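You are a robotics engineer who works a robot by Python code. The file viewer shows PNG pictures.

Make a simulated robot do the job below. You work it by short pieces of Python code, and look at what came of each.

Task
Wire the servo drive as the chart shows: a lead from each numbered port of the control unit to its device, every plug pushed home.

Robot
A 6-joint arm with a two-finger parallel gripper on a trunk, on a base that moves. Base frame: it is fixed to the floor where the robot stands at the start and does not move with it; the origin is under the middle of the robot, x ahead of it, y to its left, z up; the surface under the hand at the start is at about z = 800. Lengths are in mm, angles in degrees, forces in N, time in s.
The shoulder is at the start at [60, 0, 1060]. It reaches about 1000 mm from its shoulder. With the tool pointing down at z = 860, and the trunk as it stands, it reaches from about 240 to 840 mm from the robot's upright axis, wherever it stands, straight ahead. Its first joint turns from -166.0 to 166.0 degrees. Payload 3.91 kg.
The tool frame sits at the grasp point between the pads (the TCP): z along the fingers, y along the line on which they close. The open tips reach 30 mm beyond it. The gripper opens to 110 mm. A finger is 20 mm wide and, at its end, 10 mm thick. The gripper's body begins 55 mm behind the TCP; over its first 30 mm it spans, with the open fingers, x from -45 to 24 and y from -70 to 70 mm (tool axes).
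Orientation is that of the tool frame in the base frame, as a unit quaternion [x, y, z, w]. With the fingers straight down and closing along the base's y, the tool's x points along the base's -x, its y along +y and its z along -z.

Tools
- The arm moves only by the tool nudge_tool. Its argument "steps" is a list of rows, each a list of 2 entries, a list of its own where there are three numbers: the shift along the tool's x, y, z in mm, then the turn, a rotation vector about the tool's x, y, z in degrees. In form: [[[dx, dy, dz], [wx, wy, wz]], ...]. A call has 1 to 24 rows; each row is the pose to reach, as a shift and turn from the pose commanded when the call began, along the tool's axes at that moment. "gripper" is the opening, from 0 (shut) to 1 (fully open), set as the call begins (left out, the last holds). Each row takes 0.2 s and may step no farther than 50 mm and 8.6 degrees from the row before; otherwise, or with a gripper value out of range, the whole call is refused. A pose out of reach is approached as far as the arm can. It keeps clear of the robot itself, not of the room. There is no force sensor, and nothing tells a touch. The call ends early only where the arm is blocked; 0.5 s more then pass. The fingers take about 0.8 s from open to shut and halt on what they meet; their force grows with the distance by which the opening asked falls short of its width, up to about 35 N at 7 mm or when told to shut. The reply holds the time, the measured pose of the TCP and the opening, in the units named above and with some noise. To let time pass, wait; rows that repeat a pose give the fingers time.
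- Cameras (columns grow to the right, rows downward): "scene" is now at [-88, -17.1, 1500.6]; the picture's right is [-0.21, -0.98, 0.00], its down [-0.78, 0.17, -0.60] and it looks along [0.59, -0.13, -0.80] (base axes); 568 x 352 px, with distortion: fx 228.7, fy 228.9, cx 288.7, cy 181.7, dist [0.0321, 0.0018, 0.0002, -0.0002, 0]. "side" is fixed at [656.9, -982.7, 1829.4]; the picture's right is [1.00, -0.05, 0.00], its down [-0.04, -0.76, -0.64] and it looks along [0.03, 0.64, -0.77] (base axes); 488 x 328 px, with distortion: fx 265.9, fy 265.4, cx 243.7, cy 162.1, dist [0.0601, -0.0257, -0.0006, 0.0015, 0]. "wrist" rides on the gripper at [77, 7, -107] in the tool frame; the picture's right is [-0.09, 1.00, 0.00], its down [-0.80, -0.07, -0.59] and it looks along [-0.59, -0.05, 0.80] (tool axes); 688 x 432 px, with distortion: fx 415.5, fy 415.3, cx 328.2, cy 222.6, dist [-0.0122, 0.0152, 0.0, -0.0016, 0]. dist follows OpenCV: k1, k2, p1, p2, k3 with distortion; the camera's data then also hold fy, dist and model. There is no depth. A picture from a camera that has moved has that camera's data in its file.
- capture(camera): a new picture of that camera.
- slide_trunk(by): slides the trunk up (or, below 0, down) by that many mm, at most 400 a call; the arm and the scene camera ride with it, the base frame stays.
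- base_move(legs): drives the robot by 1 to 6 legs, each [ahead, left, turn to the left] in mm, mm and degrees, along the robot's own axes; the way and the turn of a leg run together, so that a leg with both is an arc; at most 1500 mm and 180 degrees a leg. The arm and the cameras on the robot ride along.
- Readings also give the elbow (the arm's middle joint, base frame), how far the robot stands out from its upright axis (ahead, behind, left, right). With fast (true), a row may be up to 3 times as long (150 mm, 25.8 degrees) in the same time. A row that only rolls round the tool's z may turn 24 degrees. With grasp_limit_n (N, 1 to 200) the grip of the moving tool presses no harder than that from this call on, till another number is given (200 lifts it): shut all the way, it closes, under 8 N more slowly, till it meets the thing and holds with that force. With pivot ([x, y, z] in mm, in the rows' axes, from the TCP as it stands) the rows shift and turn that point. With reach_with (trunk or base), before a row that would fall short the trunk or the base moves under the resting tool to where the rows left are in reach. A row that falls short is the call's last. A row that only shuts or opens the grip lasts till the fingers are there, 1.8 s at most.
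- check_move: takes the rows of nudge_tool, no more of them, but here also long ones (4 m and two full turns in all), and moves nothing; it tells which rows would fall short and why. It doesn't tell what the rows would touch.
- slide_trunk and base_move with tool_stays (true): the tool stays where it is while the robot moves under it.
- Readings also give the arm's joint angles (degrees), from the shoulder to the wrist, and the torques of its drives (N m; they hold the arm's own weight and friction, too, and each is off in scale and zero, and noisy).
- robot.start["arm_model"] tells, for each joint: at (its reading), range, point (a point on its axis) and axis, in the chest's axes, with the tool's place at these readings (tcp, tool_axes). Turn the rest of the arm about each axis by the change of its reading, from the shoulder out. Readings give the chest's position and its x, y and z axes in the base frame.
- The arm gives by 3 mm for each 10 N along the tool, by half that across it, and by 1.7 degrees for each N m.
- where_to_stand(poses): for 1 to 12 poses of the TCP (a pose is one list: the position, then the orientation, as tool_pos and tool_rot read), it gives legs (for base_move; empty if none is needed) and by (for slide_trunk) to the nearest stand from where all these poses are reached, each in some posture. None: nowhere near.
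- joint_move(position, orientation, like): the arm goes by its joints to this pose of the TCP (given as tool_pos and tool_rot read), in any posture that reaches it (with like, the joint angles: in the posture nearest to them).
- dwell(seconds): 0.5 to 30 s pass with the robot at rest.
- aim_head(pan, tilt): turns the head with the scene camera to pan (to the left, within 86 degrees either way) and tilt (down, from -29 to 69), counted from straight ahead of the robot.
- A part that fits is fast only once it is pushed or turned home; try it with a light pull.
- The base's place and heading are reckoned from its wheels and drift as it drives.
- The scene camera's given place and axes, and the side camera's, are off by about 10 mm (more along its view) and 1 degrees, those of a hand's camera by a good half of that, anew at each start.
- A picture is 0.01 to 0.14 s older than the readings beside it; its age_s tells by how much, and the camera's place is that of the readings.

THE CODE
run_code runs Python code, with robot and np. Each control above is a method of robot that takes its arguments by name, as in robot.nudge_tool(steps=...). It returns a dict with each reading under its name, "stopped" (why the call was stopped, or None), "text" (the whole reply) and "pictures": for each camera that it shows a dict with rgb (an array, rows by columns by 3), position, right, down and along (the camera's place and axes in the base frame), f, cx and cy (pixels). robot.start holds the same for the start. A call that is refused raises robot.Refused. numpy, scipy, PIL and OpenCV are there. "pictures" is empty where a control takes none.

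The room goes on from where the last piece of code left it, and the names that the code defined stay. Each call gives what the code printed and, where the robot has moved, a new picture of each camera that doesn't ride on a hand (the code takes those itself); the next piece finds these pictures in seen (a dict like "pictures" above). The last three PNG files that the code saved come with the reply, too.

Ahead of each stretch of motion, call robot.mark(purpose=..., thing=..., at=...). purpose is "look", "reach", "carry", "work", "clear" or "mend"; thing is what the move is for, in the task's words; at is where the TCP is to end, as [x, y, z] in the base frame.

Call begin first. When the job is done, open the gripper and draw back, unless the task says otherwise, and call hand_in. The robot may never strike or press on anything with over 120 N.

Request:
begin()

```text
The code runs in /workdir/runs/start0.
time_s: 0.0
tool_pos: [435.9, 39.6, 1201.2]
tool_rot: [0.0, 1.0, 0.0, 0.0]
width: 109.9
joint angles: [-16.1, 9.2, 0.0, 86.5, 0.0, 84.3, 16.1]
joint torques: [-0.06, -10.66, 0.32, -9.09, -1.0, 0.01, -0.04]
elbow: [80.0, 8.3, 1494.2]
trunk travel left (down, up): [-475.0, 65.0]
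robot x, y, heading: [-0.6, 1.0, 0.0]
stands out: [482.0, 280.0, 280.0, 280.0]
chest position: [-0.3, -1.5, 1061.0]
chest axes: [[1.0, 0.0, -0.0004], [0.0, 1.0, -0.0002], [0.0004, 0.0002, 1.0]]
head pan, tilt: [-12.0, 53.1]
at 0 s; pictures: scene, side
```

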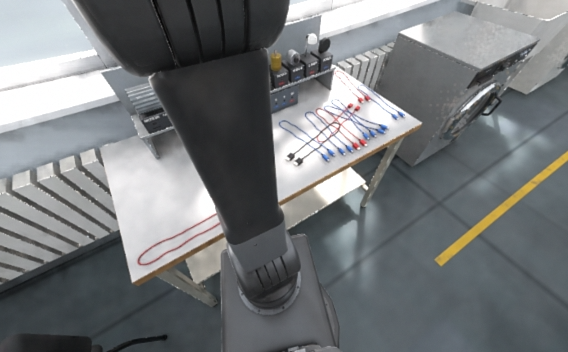

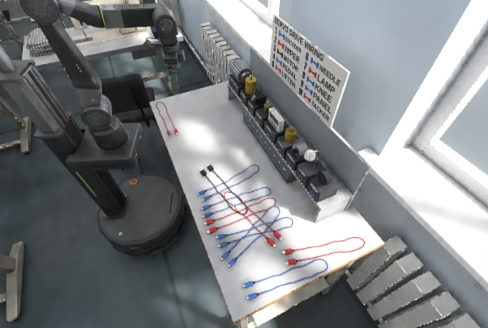

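```python
import cv2, json
from PIL import Image
print(robot.start.keys())
print(robot.start['arm_model'])
def save(p,name,s=2):
    im=Image.fromarray(p['rgb']); im=im.resize((im.width*s,im.height*s),Image.LANCZOS); im.save(name)
P={}
for c in ['scene','side','wrist']:
    r=robot.capture(camera=c); p=r['pictures'][c]; P[c]=p
    print({k:v for k,v in p.items() if k!='rgb'})
    save(p,c+'.png',3 if c!='wrist' else 2)
print(r['text'])
```

```text
dict_keys(['stopped', 'text', 'time_s', 'tool_pos', 'tool_rot', 'width', 'joint angles', 'joint torques', 'elbow', 'trunk travel left (down, up)', 'robot x, y, heading', 'stands out', 'chest position', 'chest axes', 'head pan, tilt', 'pictures', 'arm_model'])
{'at': [-16.07, 9.19, 0.0, 86.51, 0.0, 84.3, 16.08], 'range': [[-164.0, 164.0], [-84.0, 118.0], [0.0, 0.0], [2.0, 152.0], [-164.0, 164.0], [-115.0, 115.0], [-172.0, 172.0]], 'point': [[59.7, -0.1, -179.9], [59.6, -0.2, 0.1], [79.3, 5.5, 127.5], [78.0, 5.1, 432.6], [183.4, 35.5, 371.5], [435.5, 40.4, 347.3], [435.5, 40.4, 277.3]], 'axis': [[0.0004, 0.0002, -1.0], [-0.2769, 0.9609, 0.0], [0.0, 0.0, 0.0], [-0.2769, 0.9609, 0.0], [0.9562, 0.2755, -0.0989], [-0.2769, 0.9609, 0.0], [0.0005, 0.0001, -1.0]], 'slides': [False, False, False, False, False, False, False], 'tcp': [435.6, 40.4, 142.3], 'tool_axes': [[-1.0, 0.0001, -0.0005], [0.0001, 1.0, 0.0001], [0.0005, 0.0001, -1.0]]}
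{'position': array([ -88. ,  -17.1, 1500.6]), 'right': array([-2.084e-01, -9.781e-01,  2.000e-04]), 'down': array([-0.7825,  0.1665, -0.6   ]), 'along': array([ 0.5868, -0.1252, -0.8   ]), 'f': 228.7, 'cx': 288.7, 'cy': 181.7, 'fy': 228.9, 'dist': array([ 0.0321,  0.0018,  0.0002, -0.0002,  0.    ]), 'model': 'radial', 'age_s': 0.053}
{'position': array([ 656.9, -982.7, 1829.4]), 'right': array([ 0.9988, -0.0489,  0.    ]), 'down': array([-0.0374, -0.7647, -0.6433]), 'along': array([ 0.0315,  0.6426, -0.7656]), 'f': 265.9, 'cx': 243.7, 'cy': 162.1, 'fy': 265.4, 'dist': array([ 0.0601, -0.0257, -0.0006,  0.0015,  0.    ]), 'model': 'radial', 'age_s': 0.083}
{'position': array([ 358.9,   48.8, 1308.5]), 'right': array([ 8.90e-02,  9.96e-01, -2.00e-04]), 'down': array([ 0.8012, -0.0715,  0.5942]), 'along': array([ 0.5917, -0.053 , -0.8044]), 'f': 415.5, 'cx': 328.2, 'cy': 222.6, 'fy': 415.3, 'dist': array([-0.0122,  0.0152,  0.    , -0.0016,  0.    ]), 'model': 'radial', 'age_s': 0.04}
taken
at 0 s; pictures: scene.png, side.png, wrist.png
```

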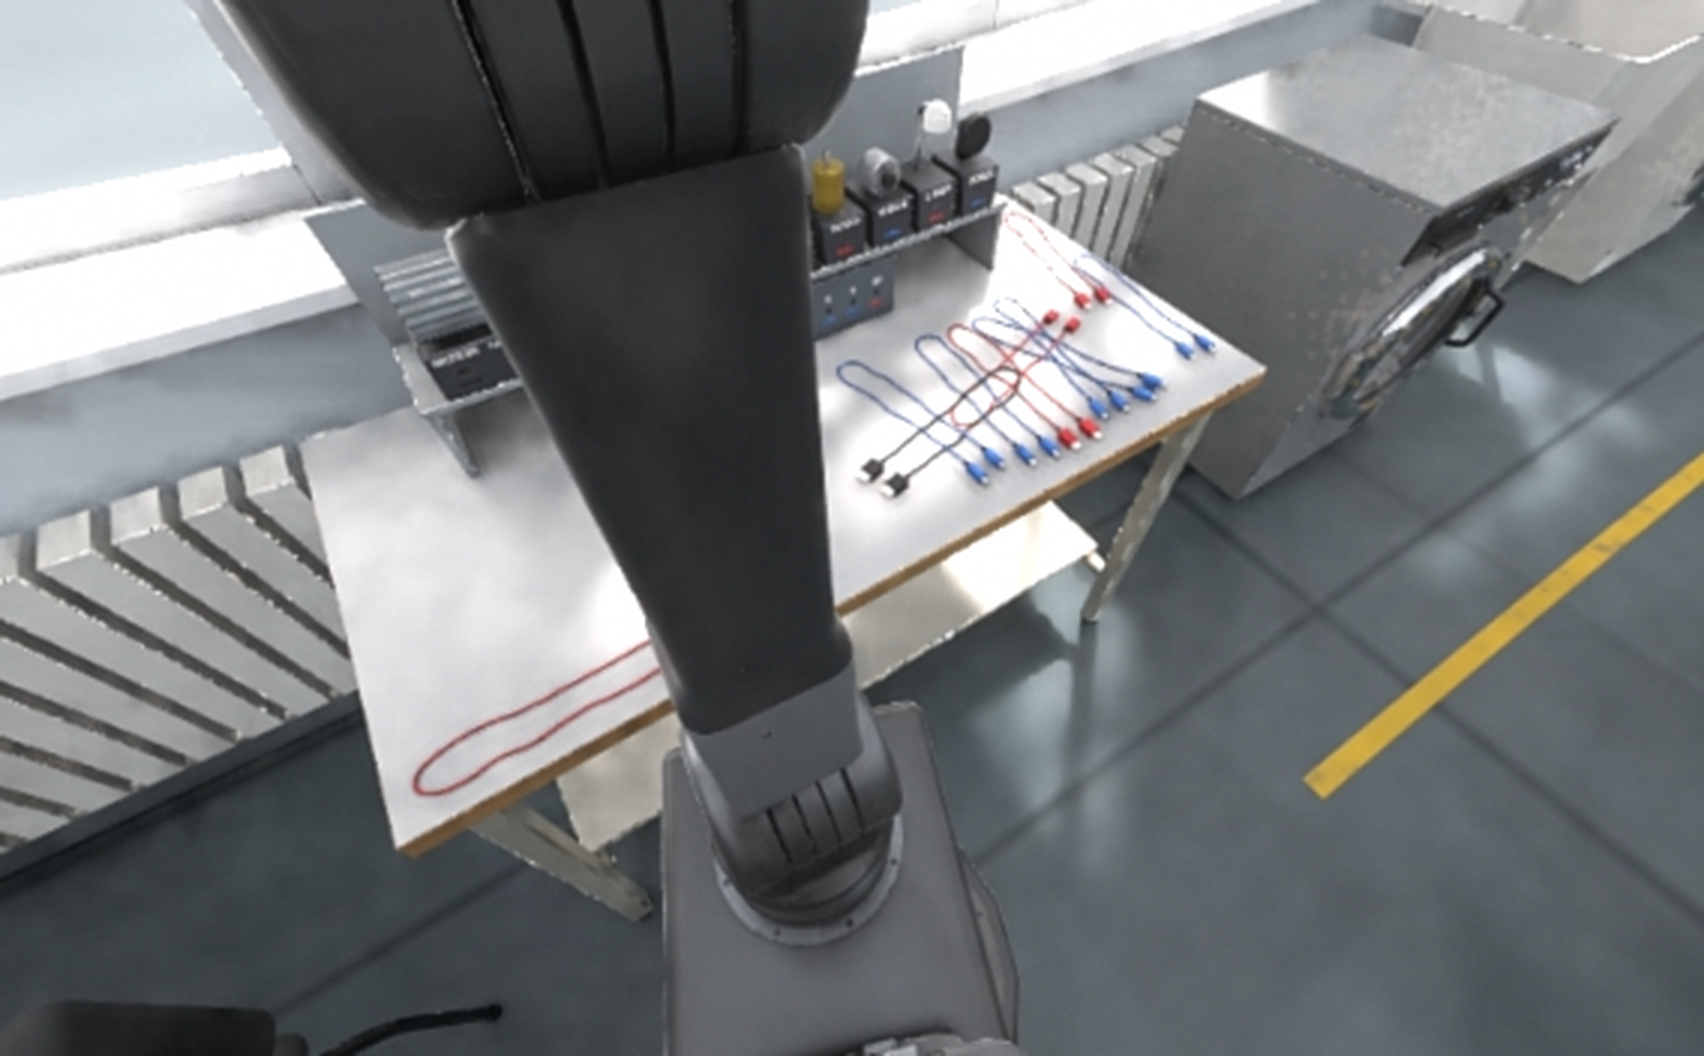

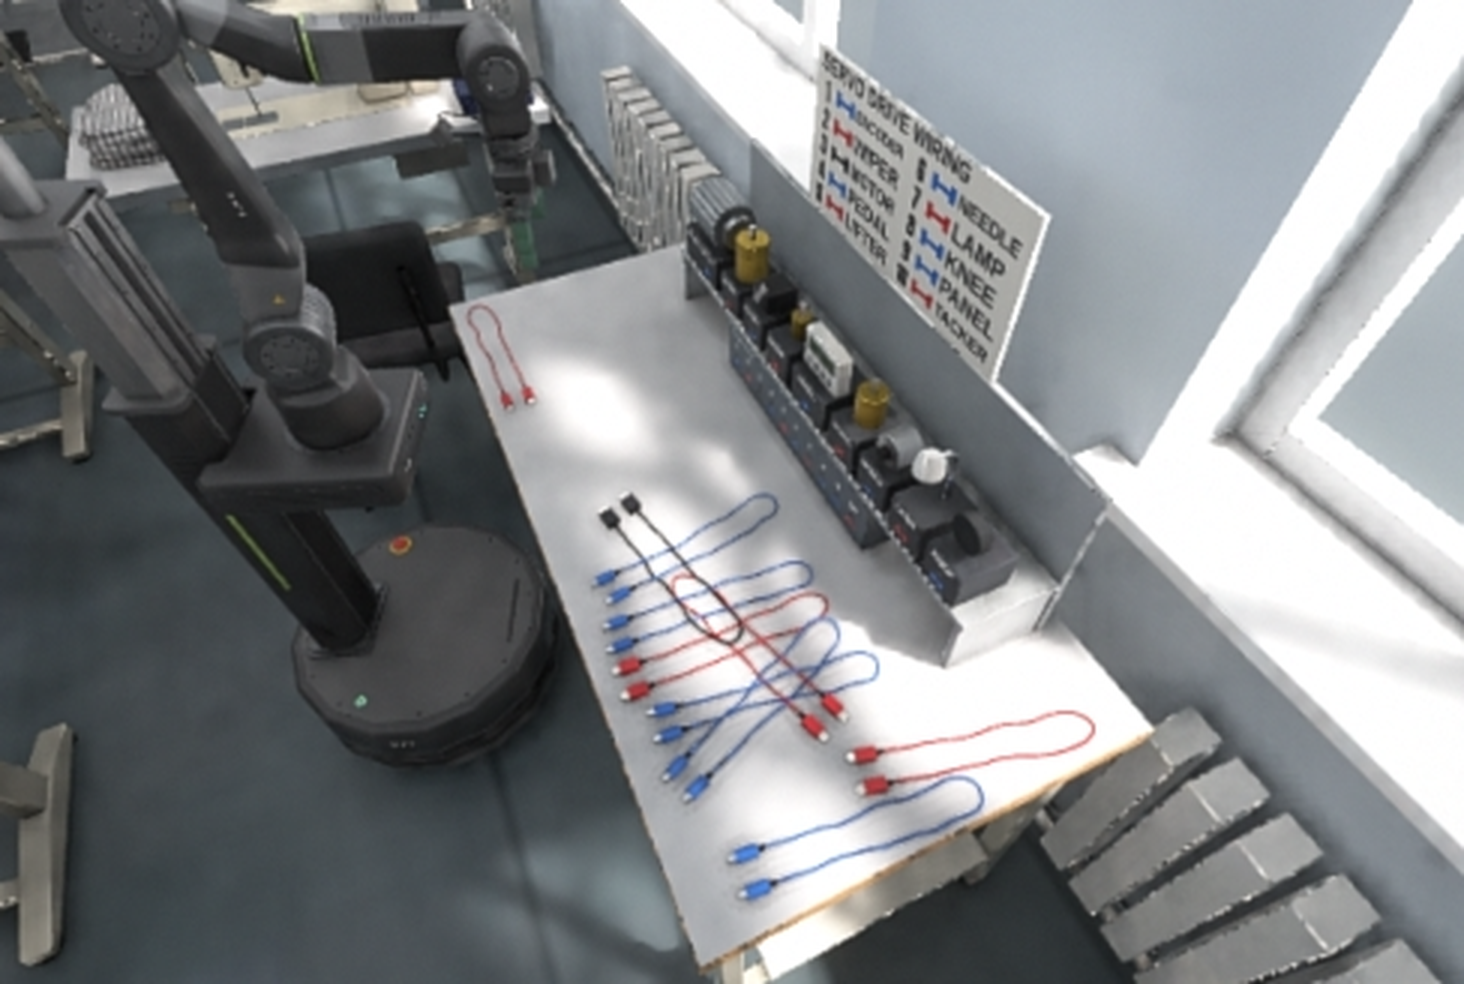

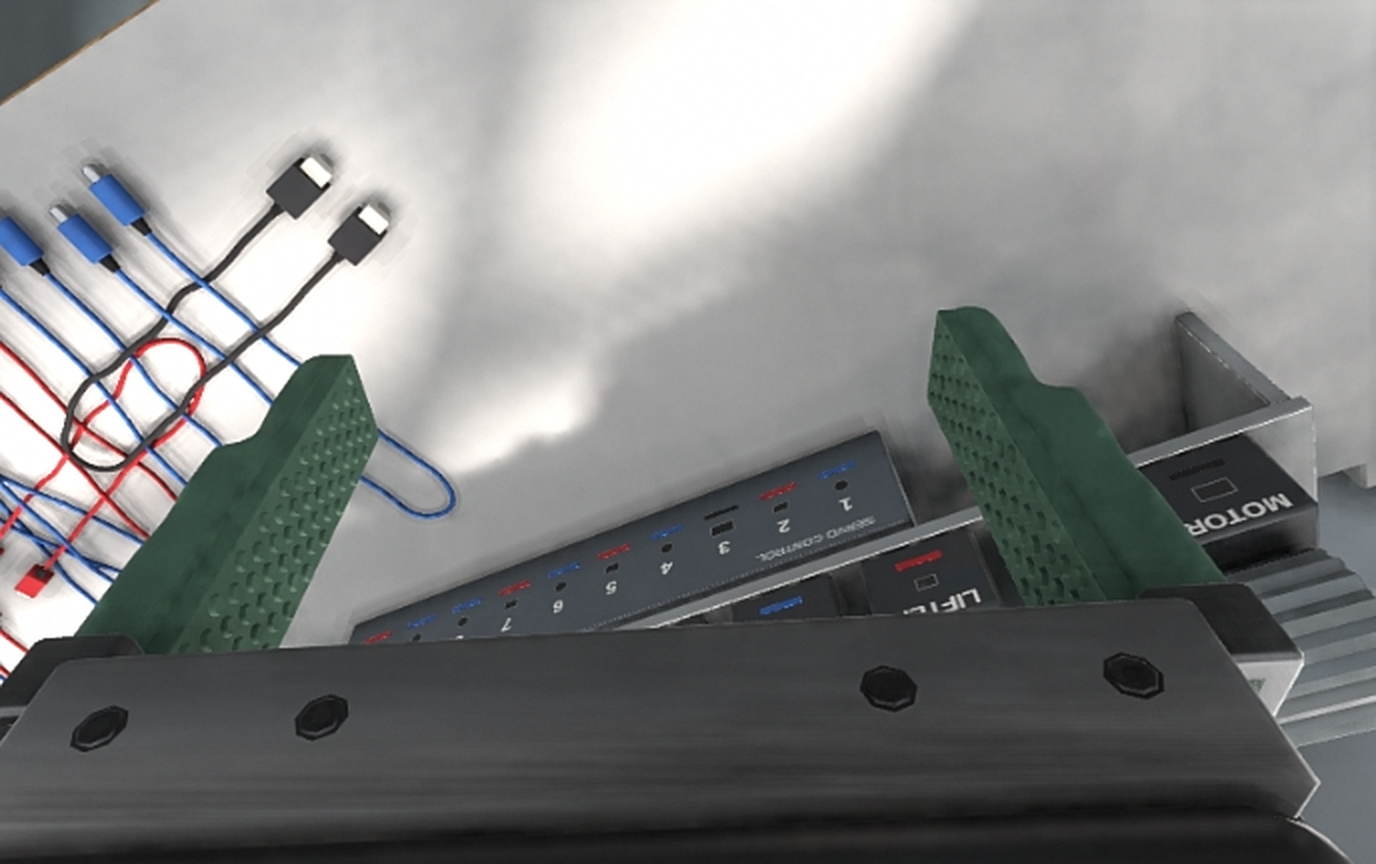

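```python
from scipy.spatial.transform import Rotation as Rot
def grab(c,n=4):
    ims=[];ps=[]
    for i in range(n):
        r=robot.capture(camera=c); p=r['pictures'][c]; ims.append(p['rgb'].astype(np.float32)); ps.append((r,p))
    q=dict(p); q['rgb']=np.clip(np.mean(ims,0)+.5,0,255).astype(np.uint8)
    q['tool_pos']=np.mean([a['tool_pos'] for a,b in ps],0)
    q['tool_R']=Rot.from_quat([a['tool_rot'] for a,b in ps]).mean().as_matrix()
    q['width']=np.mean([a['width'] for a,b in ps])
    q['position']=np.mean([b['position'] for a,b in ps],0)
    for k in ['right','down','along']: q[k]=np.mean([b[k] for a,b in ps],0)
    q['joints']=r['joint angles']; q['torq']=np.mean([a['joint torques'] for a,b in ps],0)
    return q
def Kof(p): return np.array([[p['f'],0,p['cx']],[0,p['fy'],p['cy']],[0,0,1.]])
def Rof(p): return np.array([p['right'],p['down'],p['along']],float)
def proj(p,X):
    X=np.atleast_2d(np.array(X,float)); c=(X-p['position'])@Rof(p).T
    x=c[:,0]/c[:,2]; y=c[:,1]/c[:,2]; k1,k2,p1,p2,k3=p['dist']; r2=x*x+y*y
    d=1+k1*r2+k2*r2*r2+k3*r2**3
    xd=x*d+2*p1*x*y+p2*(r2+2*x*x); yd=y*d+p1*(r2+2*y*y)+2*p2*x*y
    return np.stack([p['f']*xd+p['cx'],p['fy']*yd+p['cy']],1)
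def ray(p,uv):
    n=cv2.undistortPoints(np.array(uv,float).reshape(-1,1,2),Kof(p),np.array(p['dist'],float)).reshape(-1,2)
    d=np.c_[n,np.ones(len(n))]@Rof(p); return d/np.linalg.norm(d,axis=1)[:,None]
def onz(p,uv,z):
    d=ray(p,uv); t=(z-p['position'][2])/d[:,2]; return p['position']+d*t[:,None]
def tri(obs):
    A=np.zeros((3,3));b=np.zeros(3)
    for p,uv in obs:
        d=ray(p,uv)[0]; M=np.eye(3)-np.outer(d,d); A+=M; b+=M@p['position']
    X=np.linalg.solve(A,b); return X,[np.round(proj(p,X)[0]-uv,1) for p,uv in obs]
for c in ['scene','side','wrist']: P[c]=grab(c,8)
P0=dict(P)
sc=lambda u,v,s:((u+.5)/s-.5,(v+.5)/s-.5)
print('table corners side',onz(P['side'],[sc(450,305,3),sc(700,965,3),sc(1152,735,3)],800))
print('table corners scene',onz(P['scene'],[sc(397,848,3),sc(1266,368,3),sc(298,440,3)],800))
print(tri([(P['side'],sc(450,305,3)),(P['scene'],sc(397,848,3))]))
print(tri([(P['side'],sc(700,965,3)),(P['scene'],sc(1266,368,3))]))
print('black',tri([(P['side'],sc(609,517,3)),(P['scene'],sc(895,485,3)),(P['wrist'],sc(295,190,2))]))
print('black',tri([(P['side'],sc(629,503,3)),(P['scene'],sc(871,469,3)),(P['wrist'],sc(355,236,2))]))
def crop(p,box,s,name,rot=False):
    im=Image.fromarray(p['rgb']).crop(box); im=im.resize((im.width*s,im.height*s),Image.BICUBIC)
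    if rot: im=im.rotate(180)
    im.save(name)
crop(P['side'],(220,0,380,230),6,'a.png')
crop(P['side'],(180,150,380,310),7,'b.png')
crop(P['wrist'],(160,140,688,340),3,'c.png',True)
```

```text
Traceback (most recent call last):
  File "code2", line 33, in <module>
    for c in ['scene','side','wrist']: P[c]=grab(c,8)
                                            ~~~~^^^^^
  File "code2", line 8, in grab
    q['tool_pos']=np.mean([a['tool_pos'] for a,b in ps],0)
                           ~^^^^^^^^^^^^
KeyError: 'tool_pos'
at 0 s; pictures: none, as the robot has not moved
```

```python
r=robot.capture(camera='wrist'); print(r.keys(), r['text'])
def grab(c,n=4):
    ims=[];ps=[]
    for i in range(n):
        r=robot.capture(camera=c); p=r['pictures'][c]; ims.append(p['rgb'].astype(np.float32)); ps.append(p)
    q=dict(p); q['rgb']=np.clip(np.mean(ims,0)+.5,0,255).astype(np.uint8)
    for k in ['position','right','down','along']: q[k]=np.mean([b[k] for b in ps],0)
    q['pstd']=np.std([b['position'] for b in ps],0)
    return q
for c in ['scene','side','wrist']: P[c]=grab(c,8); print(P[c]['position'],P[c]['pstd'])
P0=dict(P)
sc=lambda u,v,s:((u+.5)/s-.5,(v+.5)/s-.5)
print('table corners side',onz(P['side'],[sc(450,305,3),sc(700,965,3),sc(1152,735,3)],800))
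print('table corners scene',onz(P['scene'],[sc(397,848,3),sc(1266,368,3),sc(298,440,3)],800))
print(tri([(P['side'],sc(450,305,3)),(P['scene'],sc(397,848,3))]))
print(tri([(P['side'],sc(700,965,3)),(P['scene'],sc(1266,368,3))]))
print('black',tri([(P['side'],sc(609,517,3)),(P['scene'],sc(895,485,3)),(P['wrist'],sc(295,190,2))]))
print('black',tri([(P['side'],sc(629,503,3)),(P['scene'],sc(871,469,3)),(P['wrist'],sc(355,236,2))]))
def crop(p,box,s,name,rot=False):
    im=Image.fromarray(p['rgb']).crop(box); im=im.resize((im.width*s,im.height*s),Image.BICUBIC)
    if rot: im=im.rotate(180)
    im.save(name)
crop(P['side'],(220,0,380,230),6,'a.png')
crop(P['side'],(180,150,380,310),7,'b.png')
crop(P['wrist'],(160,140,688,340),3,'c.png',True)
```

```text
dict_keys(['stopped', 'text', 'taken', 'pictures']) taken
[ -88.   -17.1 1500.6] [0.00000000e+00 3.55271368e-15 2.27373675e-13]
[ 656.9 -982.7 1829.4] [0.00000000e+00 1.13686838e-13 2.27373675e-13]
[ 358.9   48.8 1308.5] [5.68434189e-14 7.10542736e-15 0.00000000e+00]
table corners side [[ 141.32043651  401.42014397  800.        ]
 [ 629.39081264 -808.95556283  800.        ]
 [1229.64625727 -571.97147492  800.        ]]
table corners scene [[ 170.11309299  381.66787795  800.        ]
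 [ 635.84514    -808.05734957  800.        ]
 [ 775.14408954  617.49669046  800.        ]]
(array([157.32071375, 362.33548988, 830.93924618]), [array([ 0.2, -0.3]), array([0.6, 0.4])])
(array([ 631.57329078, -807.47571895,  801.82552932]), [array([ 0.6, -0.7]), array([0.6, 0.3])])
black (array([ 504.37580706, -182.82243119,  817.94768662]), [array([ 1.3, -0.7]), array([ 0.3, -0. ]), array([-2.5, -5.5])])
black (array([ 535.67819916, -156.29118005,  820.26351881]), [array([ 1.3, -0.8]), array([0.2, 0.3]), array([-3.1, -4.4])])
at 0 s; pictures: a.png, b.png, c.png
```

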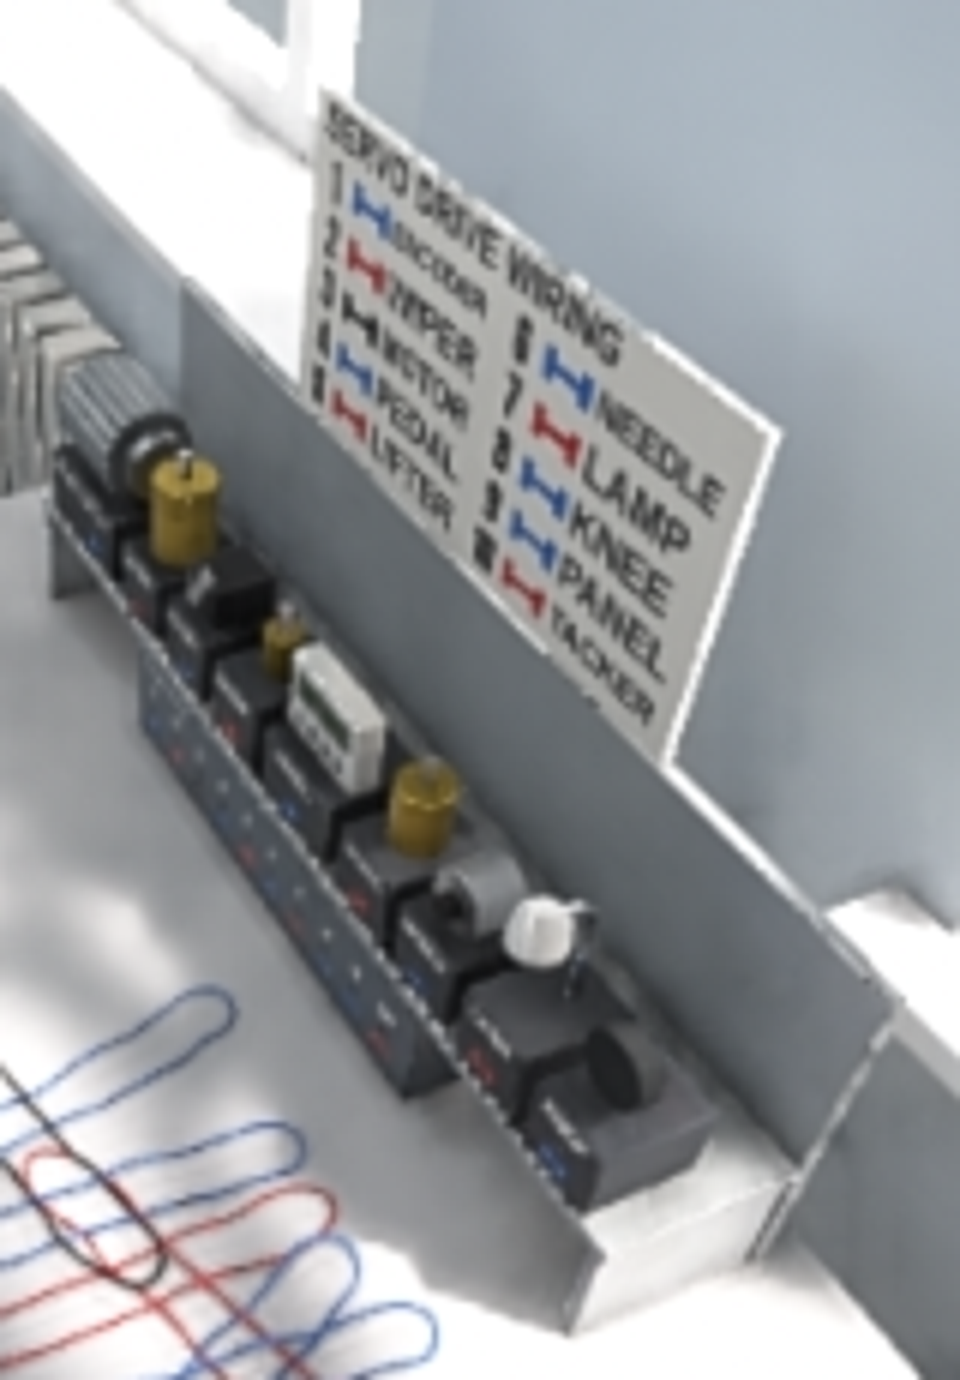

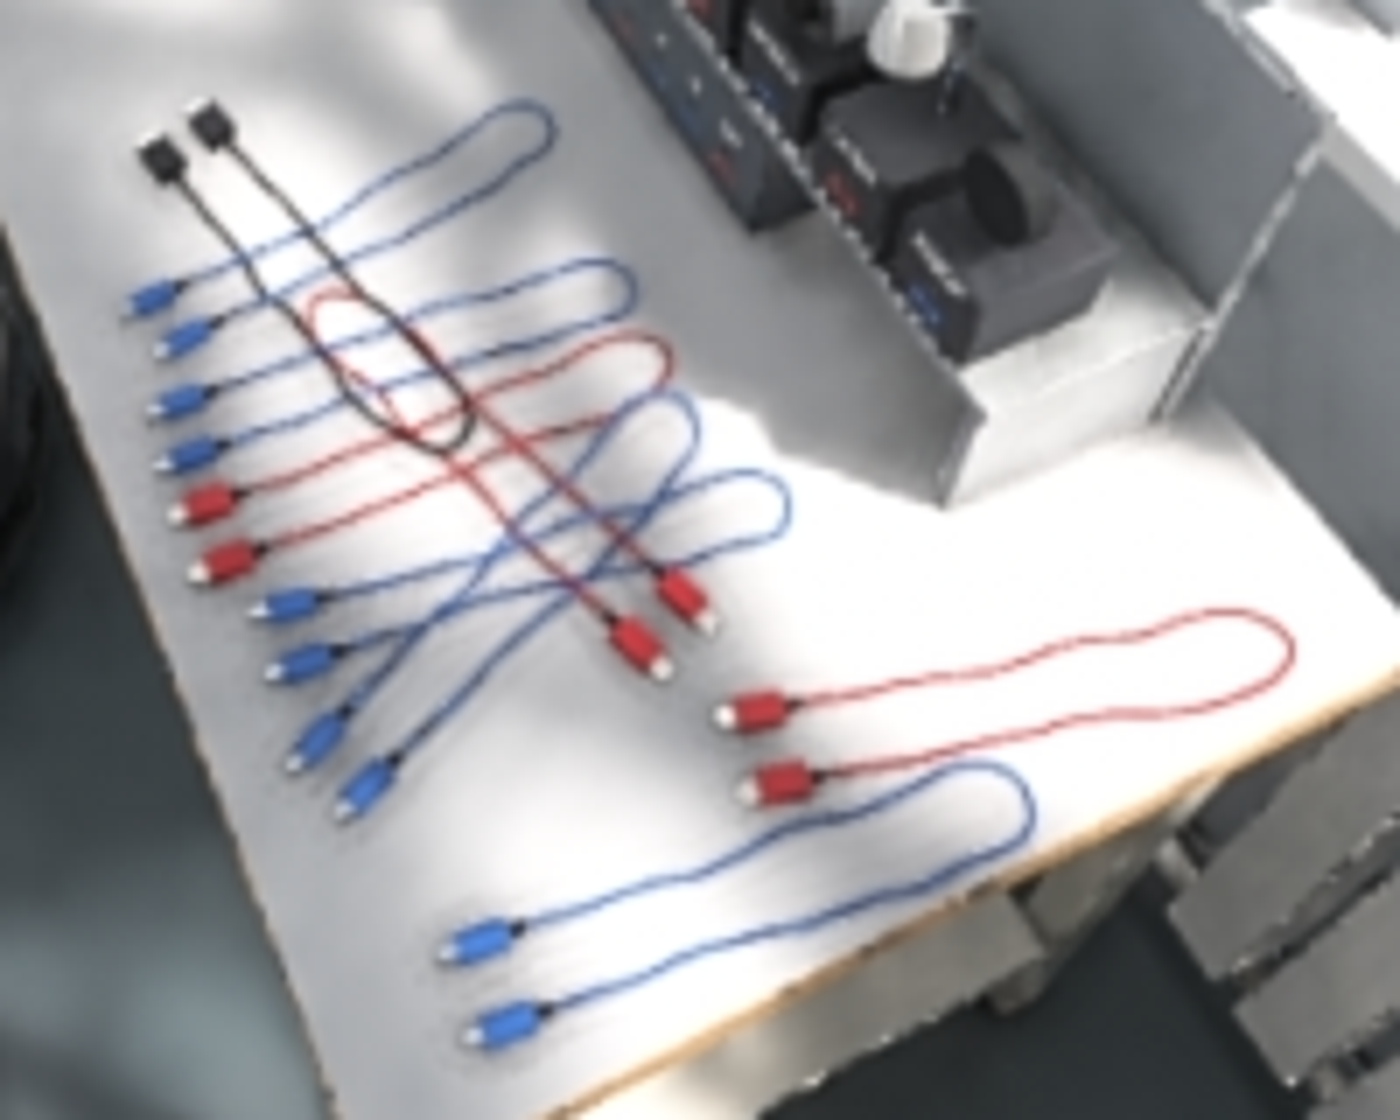

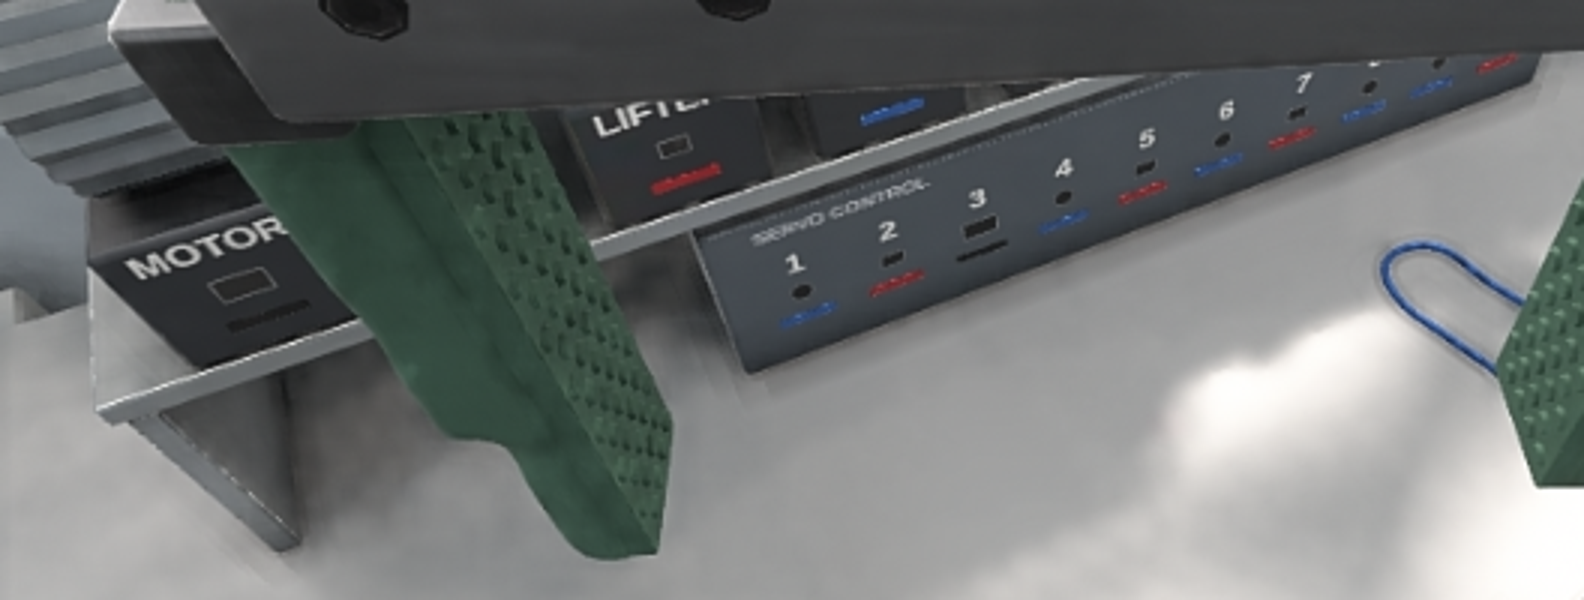

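```python
from PIL import ImageDraw
TH=np.radians(21.5)
def setbench(th):
    global B,TH
    TH=th; B=np.array([[np.cos(th),-np.sin(th),0],[np.sin(th),np.cos(th),0],[0,0,1.]])
setbench(TH)
def topview(p,u0,u1,v0,v1,z,s,name=None,grid=50,marks=()):
    H=int((u1-u0)*s);W=int((v1-v0)*s)
    uu=u1-(np.arange(H)+.5)/s; vv=v1-(np.arange(W)+.5)/s
    U,V=np.meshgrid(uu,vv,indexing='ij'); X=np.stack([U.ravel(),V.ravel(),np.full(U.size,z)],1)@B.T
    uv=proj(p,X); c=(X-p['position'])@Rof(p).T
    uv[(c[:,2]<=0)|(np.hypot(c[:,0],c[:,1])>1.7*c[:,2])]=-100
    uv=uv.astype(np.float32).reshape(H,W,2)
    a=cv2.remap(p['rgb'],uv[...,0],uv[...,1],cv2.INTER_CUBIC)
    if name is None: return a
    im=Image.fromarray(a); d=ImageDraw.Draw(im,'RGBA')
    if grid:
        for u in np.arange(np.ceil(u0/grid)*grid,u1,grid):
            y=(u1-u)*s; d.line([(0,y),(W,y)],fill=(0,160,0,60)); d.text((2,y),'%d'%u,fill=(255,120,0,255))
        for v in np.arange(np.ceil(v0/grid)*grid,v1,grid):
            x=(v1-v)*s; d.line([(x,0),(x,H)],fill=(0,160,0,60)); d.text((x+1,2),'%d'%v,fill=(255,120,0,255))
    for m in marks:
        x=(v1-m[1])*s;y=(u1-m[0])*s; d.ellipse([x-2,y-2,x+2,y+2],fill=(0,255,0,255))
    im.save(name); return a
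topview(P['side'],230,1000,-1050,350,805,1.1,'a.png');
topview(P['scene'],230,1000,-1050,350,805,1.1,'b.png');
topview(P['wrist'],230,1000,-1050,350,805,1.1,'c.png');
```

```text
at 0 s; pictures: a.png, b.png, c.png
```

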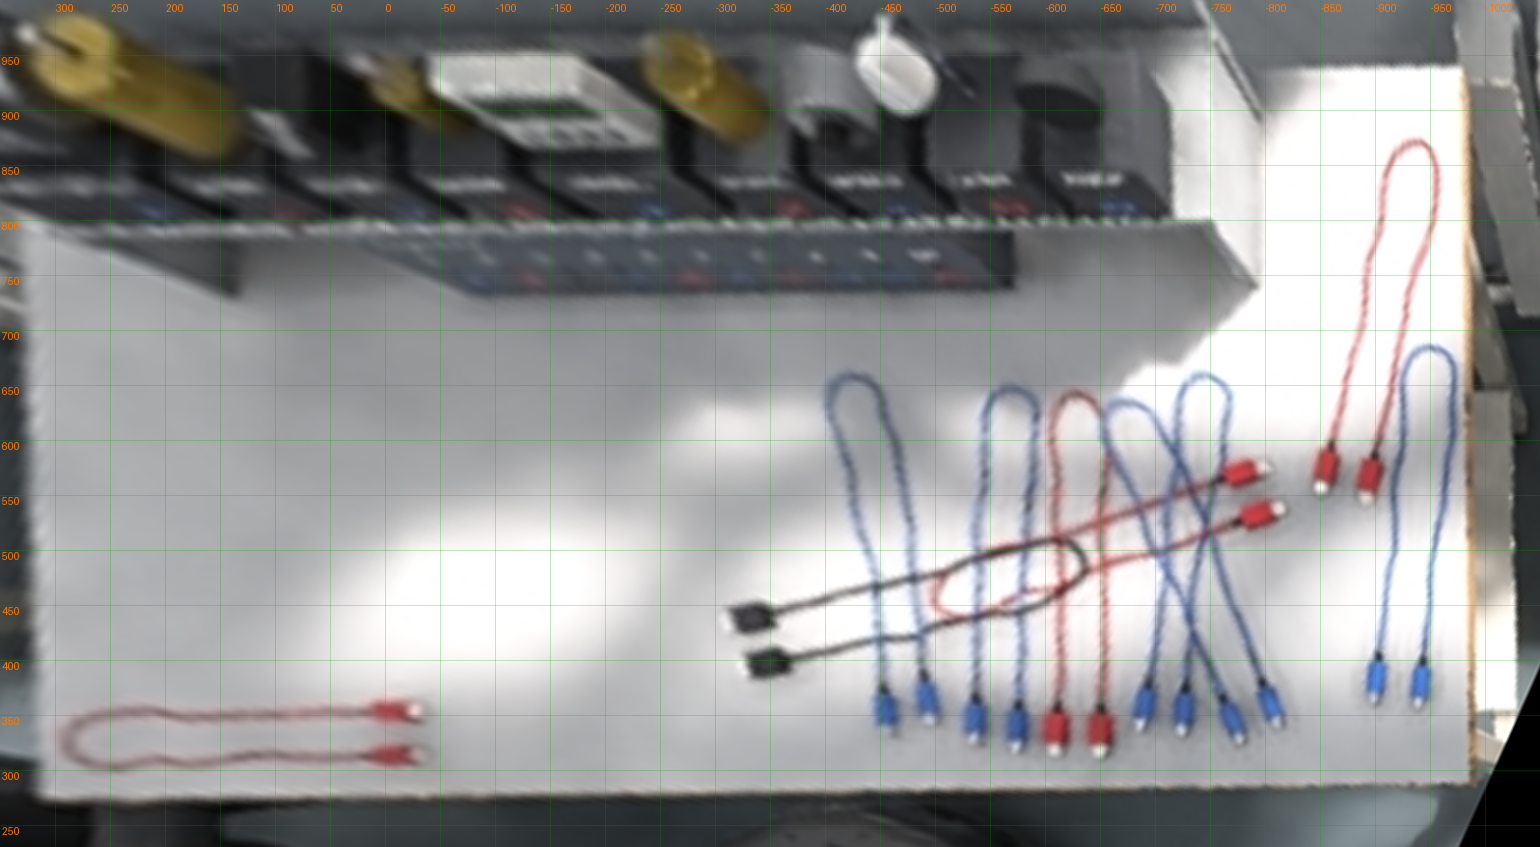

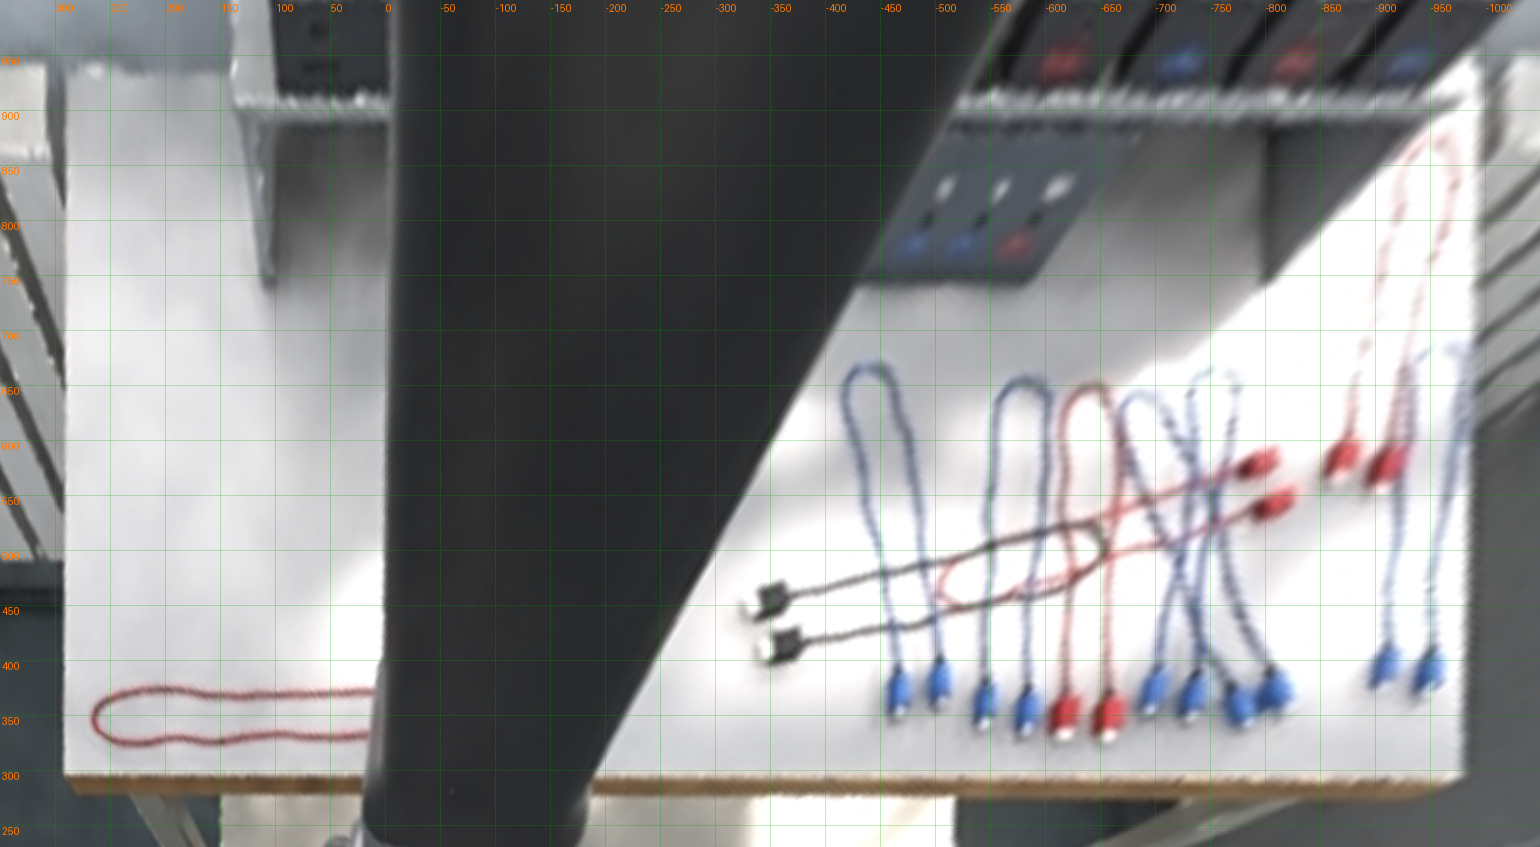

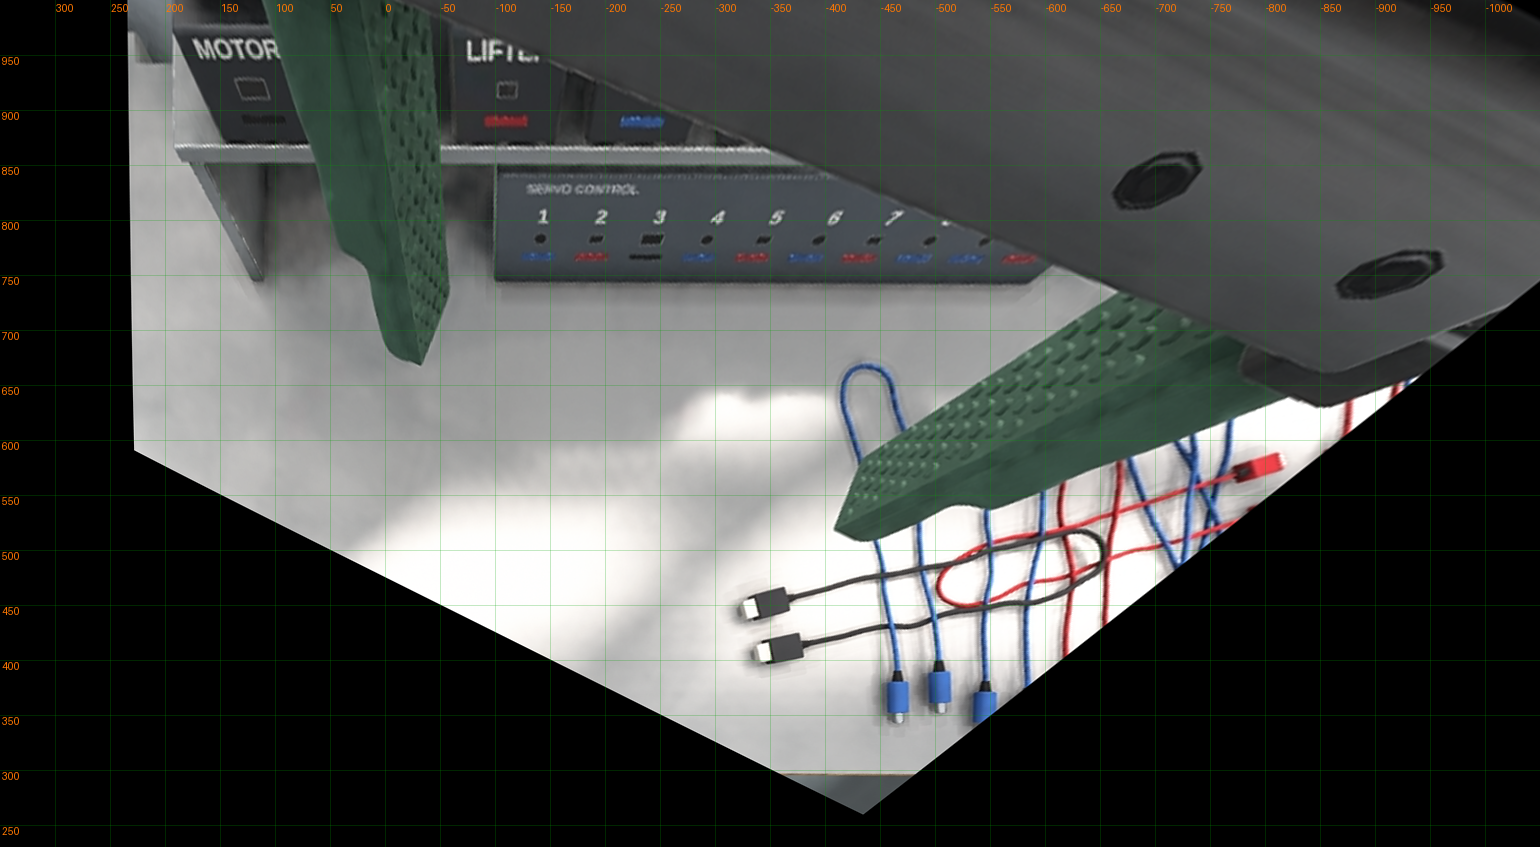

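```python
crop(P['wrist'],(0,60,240,340),5,'a.png',True)
p=P['wrist']; tp=np.array(robot.start['tool_pos']); tR=Rot.from_quat(robot.start['tool_rot']).as_matrix()
for y in (-55,55):
    for x in (10,-10):
        print(x,y,proj(p,tp+tR@np.array([x,y,30]))[0])
print('cam in tool',tR.T@(p['position']-tp), Rof(p)@tR)
def cropgrid(p,box,s,name,marks=(),step=10):
    im=Image.fromarray(p['rgb']).crop(box); im=im.resize((im.width*s,im.height*s),Image.BICUBIC); d=ImageDraw.Draw(im,'RGBA')
    for u in range(-(-box[0]//step)*step,box[2],step):
        x=(u-box[0]+.5)*s; d.line([(x,0),(x,6)],fill=(255,255,0,255)); d.text((x+2,4),str(u),fill=(255,120,0,255))
    for v in range(-(-box[1]//step)*step,box[3],step):
        y=(v-box[1]+.5)*s; d.line([(0,y),(6,y)],fill=(255,255,0,255)); d.text((8,y-4),str(v),fill=(255,120,0,255))
    for m in marks:
        x=(m[0]-box[0]+.5)*s;y=(m[1]-box[1]+.5)*s; d.line([(x-4,y),(x+4,y)],fill=(0,255,0,255)); d.line([(x,y-4),(x,y+4)],fill=(0,255,0,255))
    if name: im.save(name)
    return im
def hcat(ims,name):
    W=sum(i.width for i in ims);H=max(i.height for i in ims); o=Image.new('RGB',(W,H)); x=0
    for i in ims: o.paste(i,(x,0)); x+=i.width
    o.save(name)
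mk=[proj(p,tp+tR@np.array([x,y,30]))[0] for y in (-55,55) for x in (10,-10)]
hcat([cropgrid(p,(120,160,220,260),7,None,mk),cropgrid(p,(440,135,540,235),7,None,mk)],'b.png')
crop(P['side'],(110,0,210,110),10,'c.png')
```

```text
10 -55 [171.27352687 159.54700326]
-10 -55 [186.96565231 204.29241116]
10 55 [472.90961115 135.15042484]
-10 55 [466.87544049 183.23312392]
cam in tool [  77.     9.2 -107.3] [[-8.900e-02  9.960e-01  2.000e-04]
 [-8.012e-01 -7.150e-02 -5.942e-01]
 [-5.917e-01 -5.300e-02  8.044e-01]]
at 0 s; pictures: a.png, b.png, c.png
```

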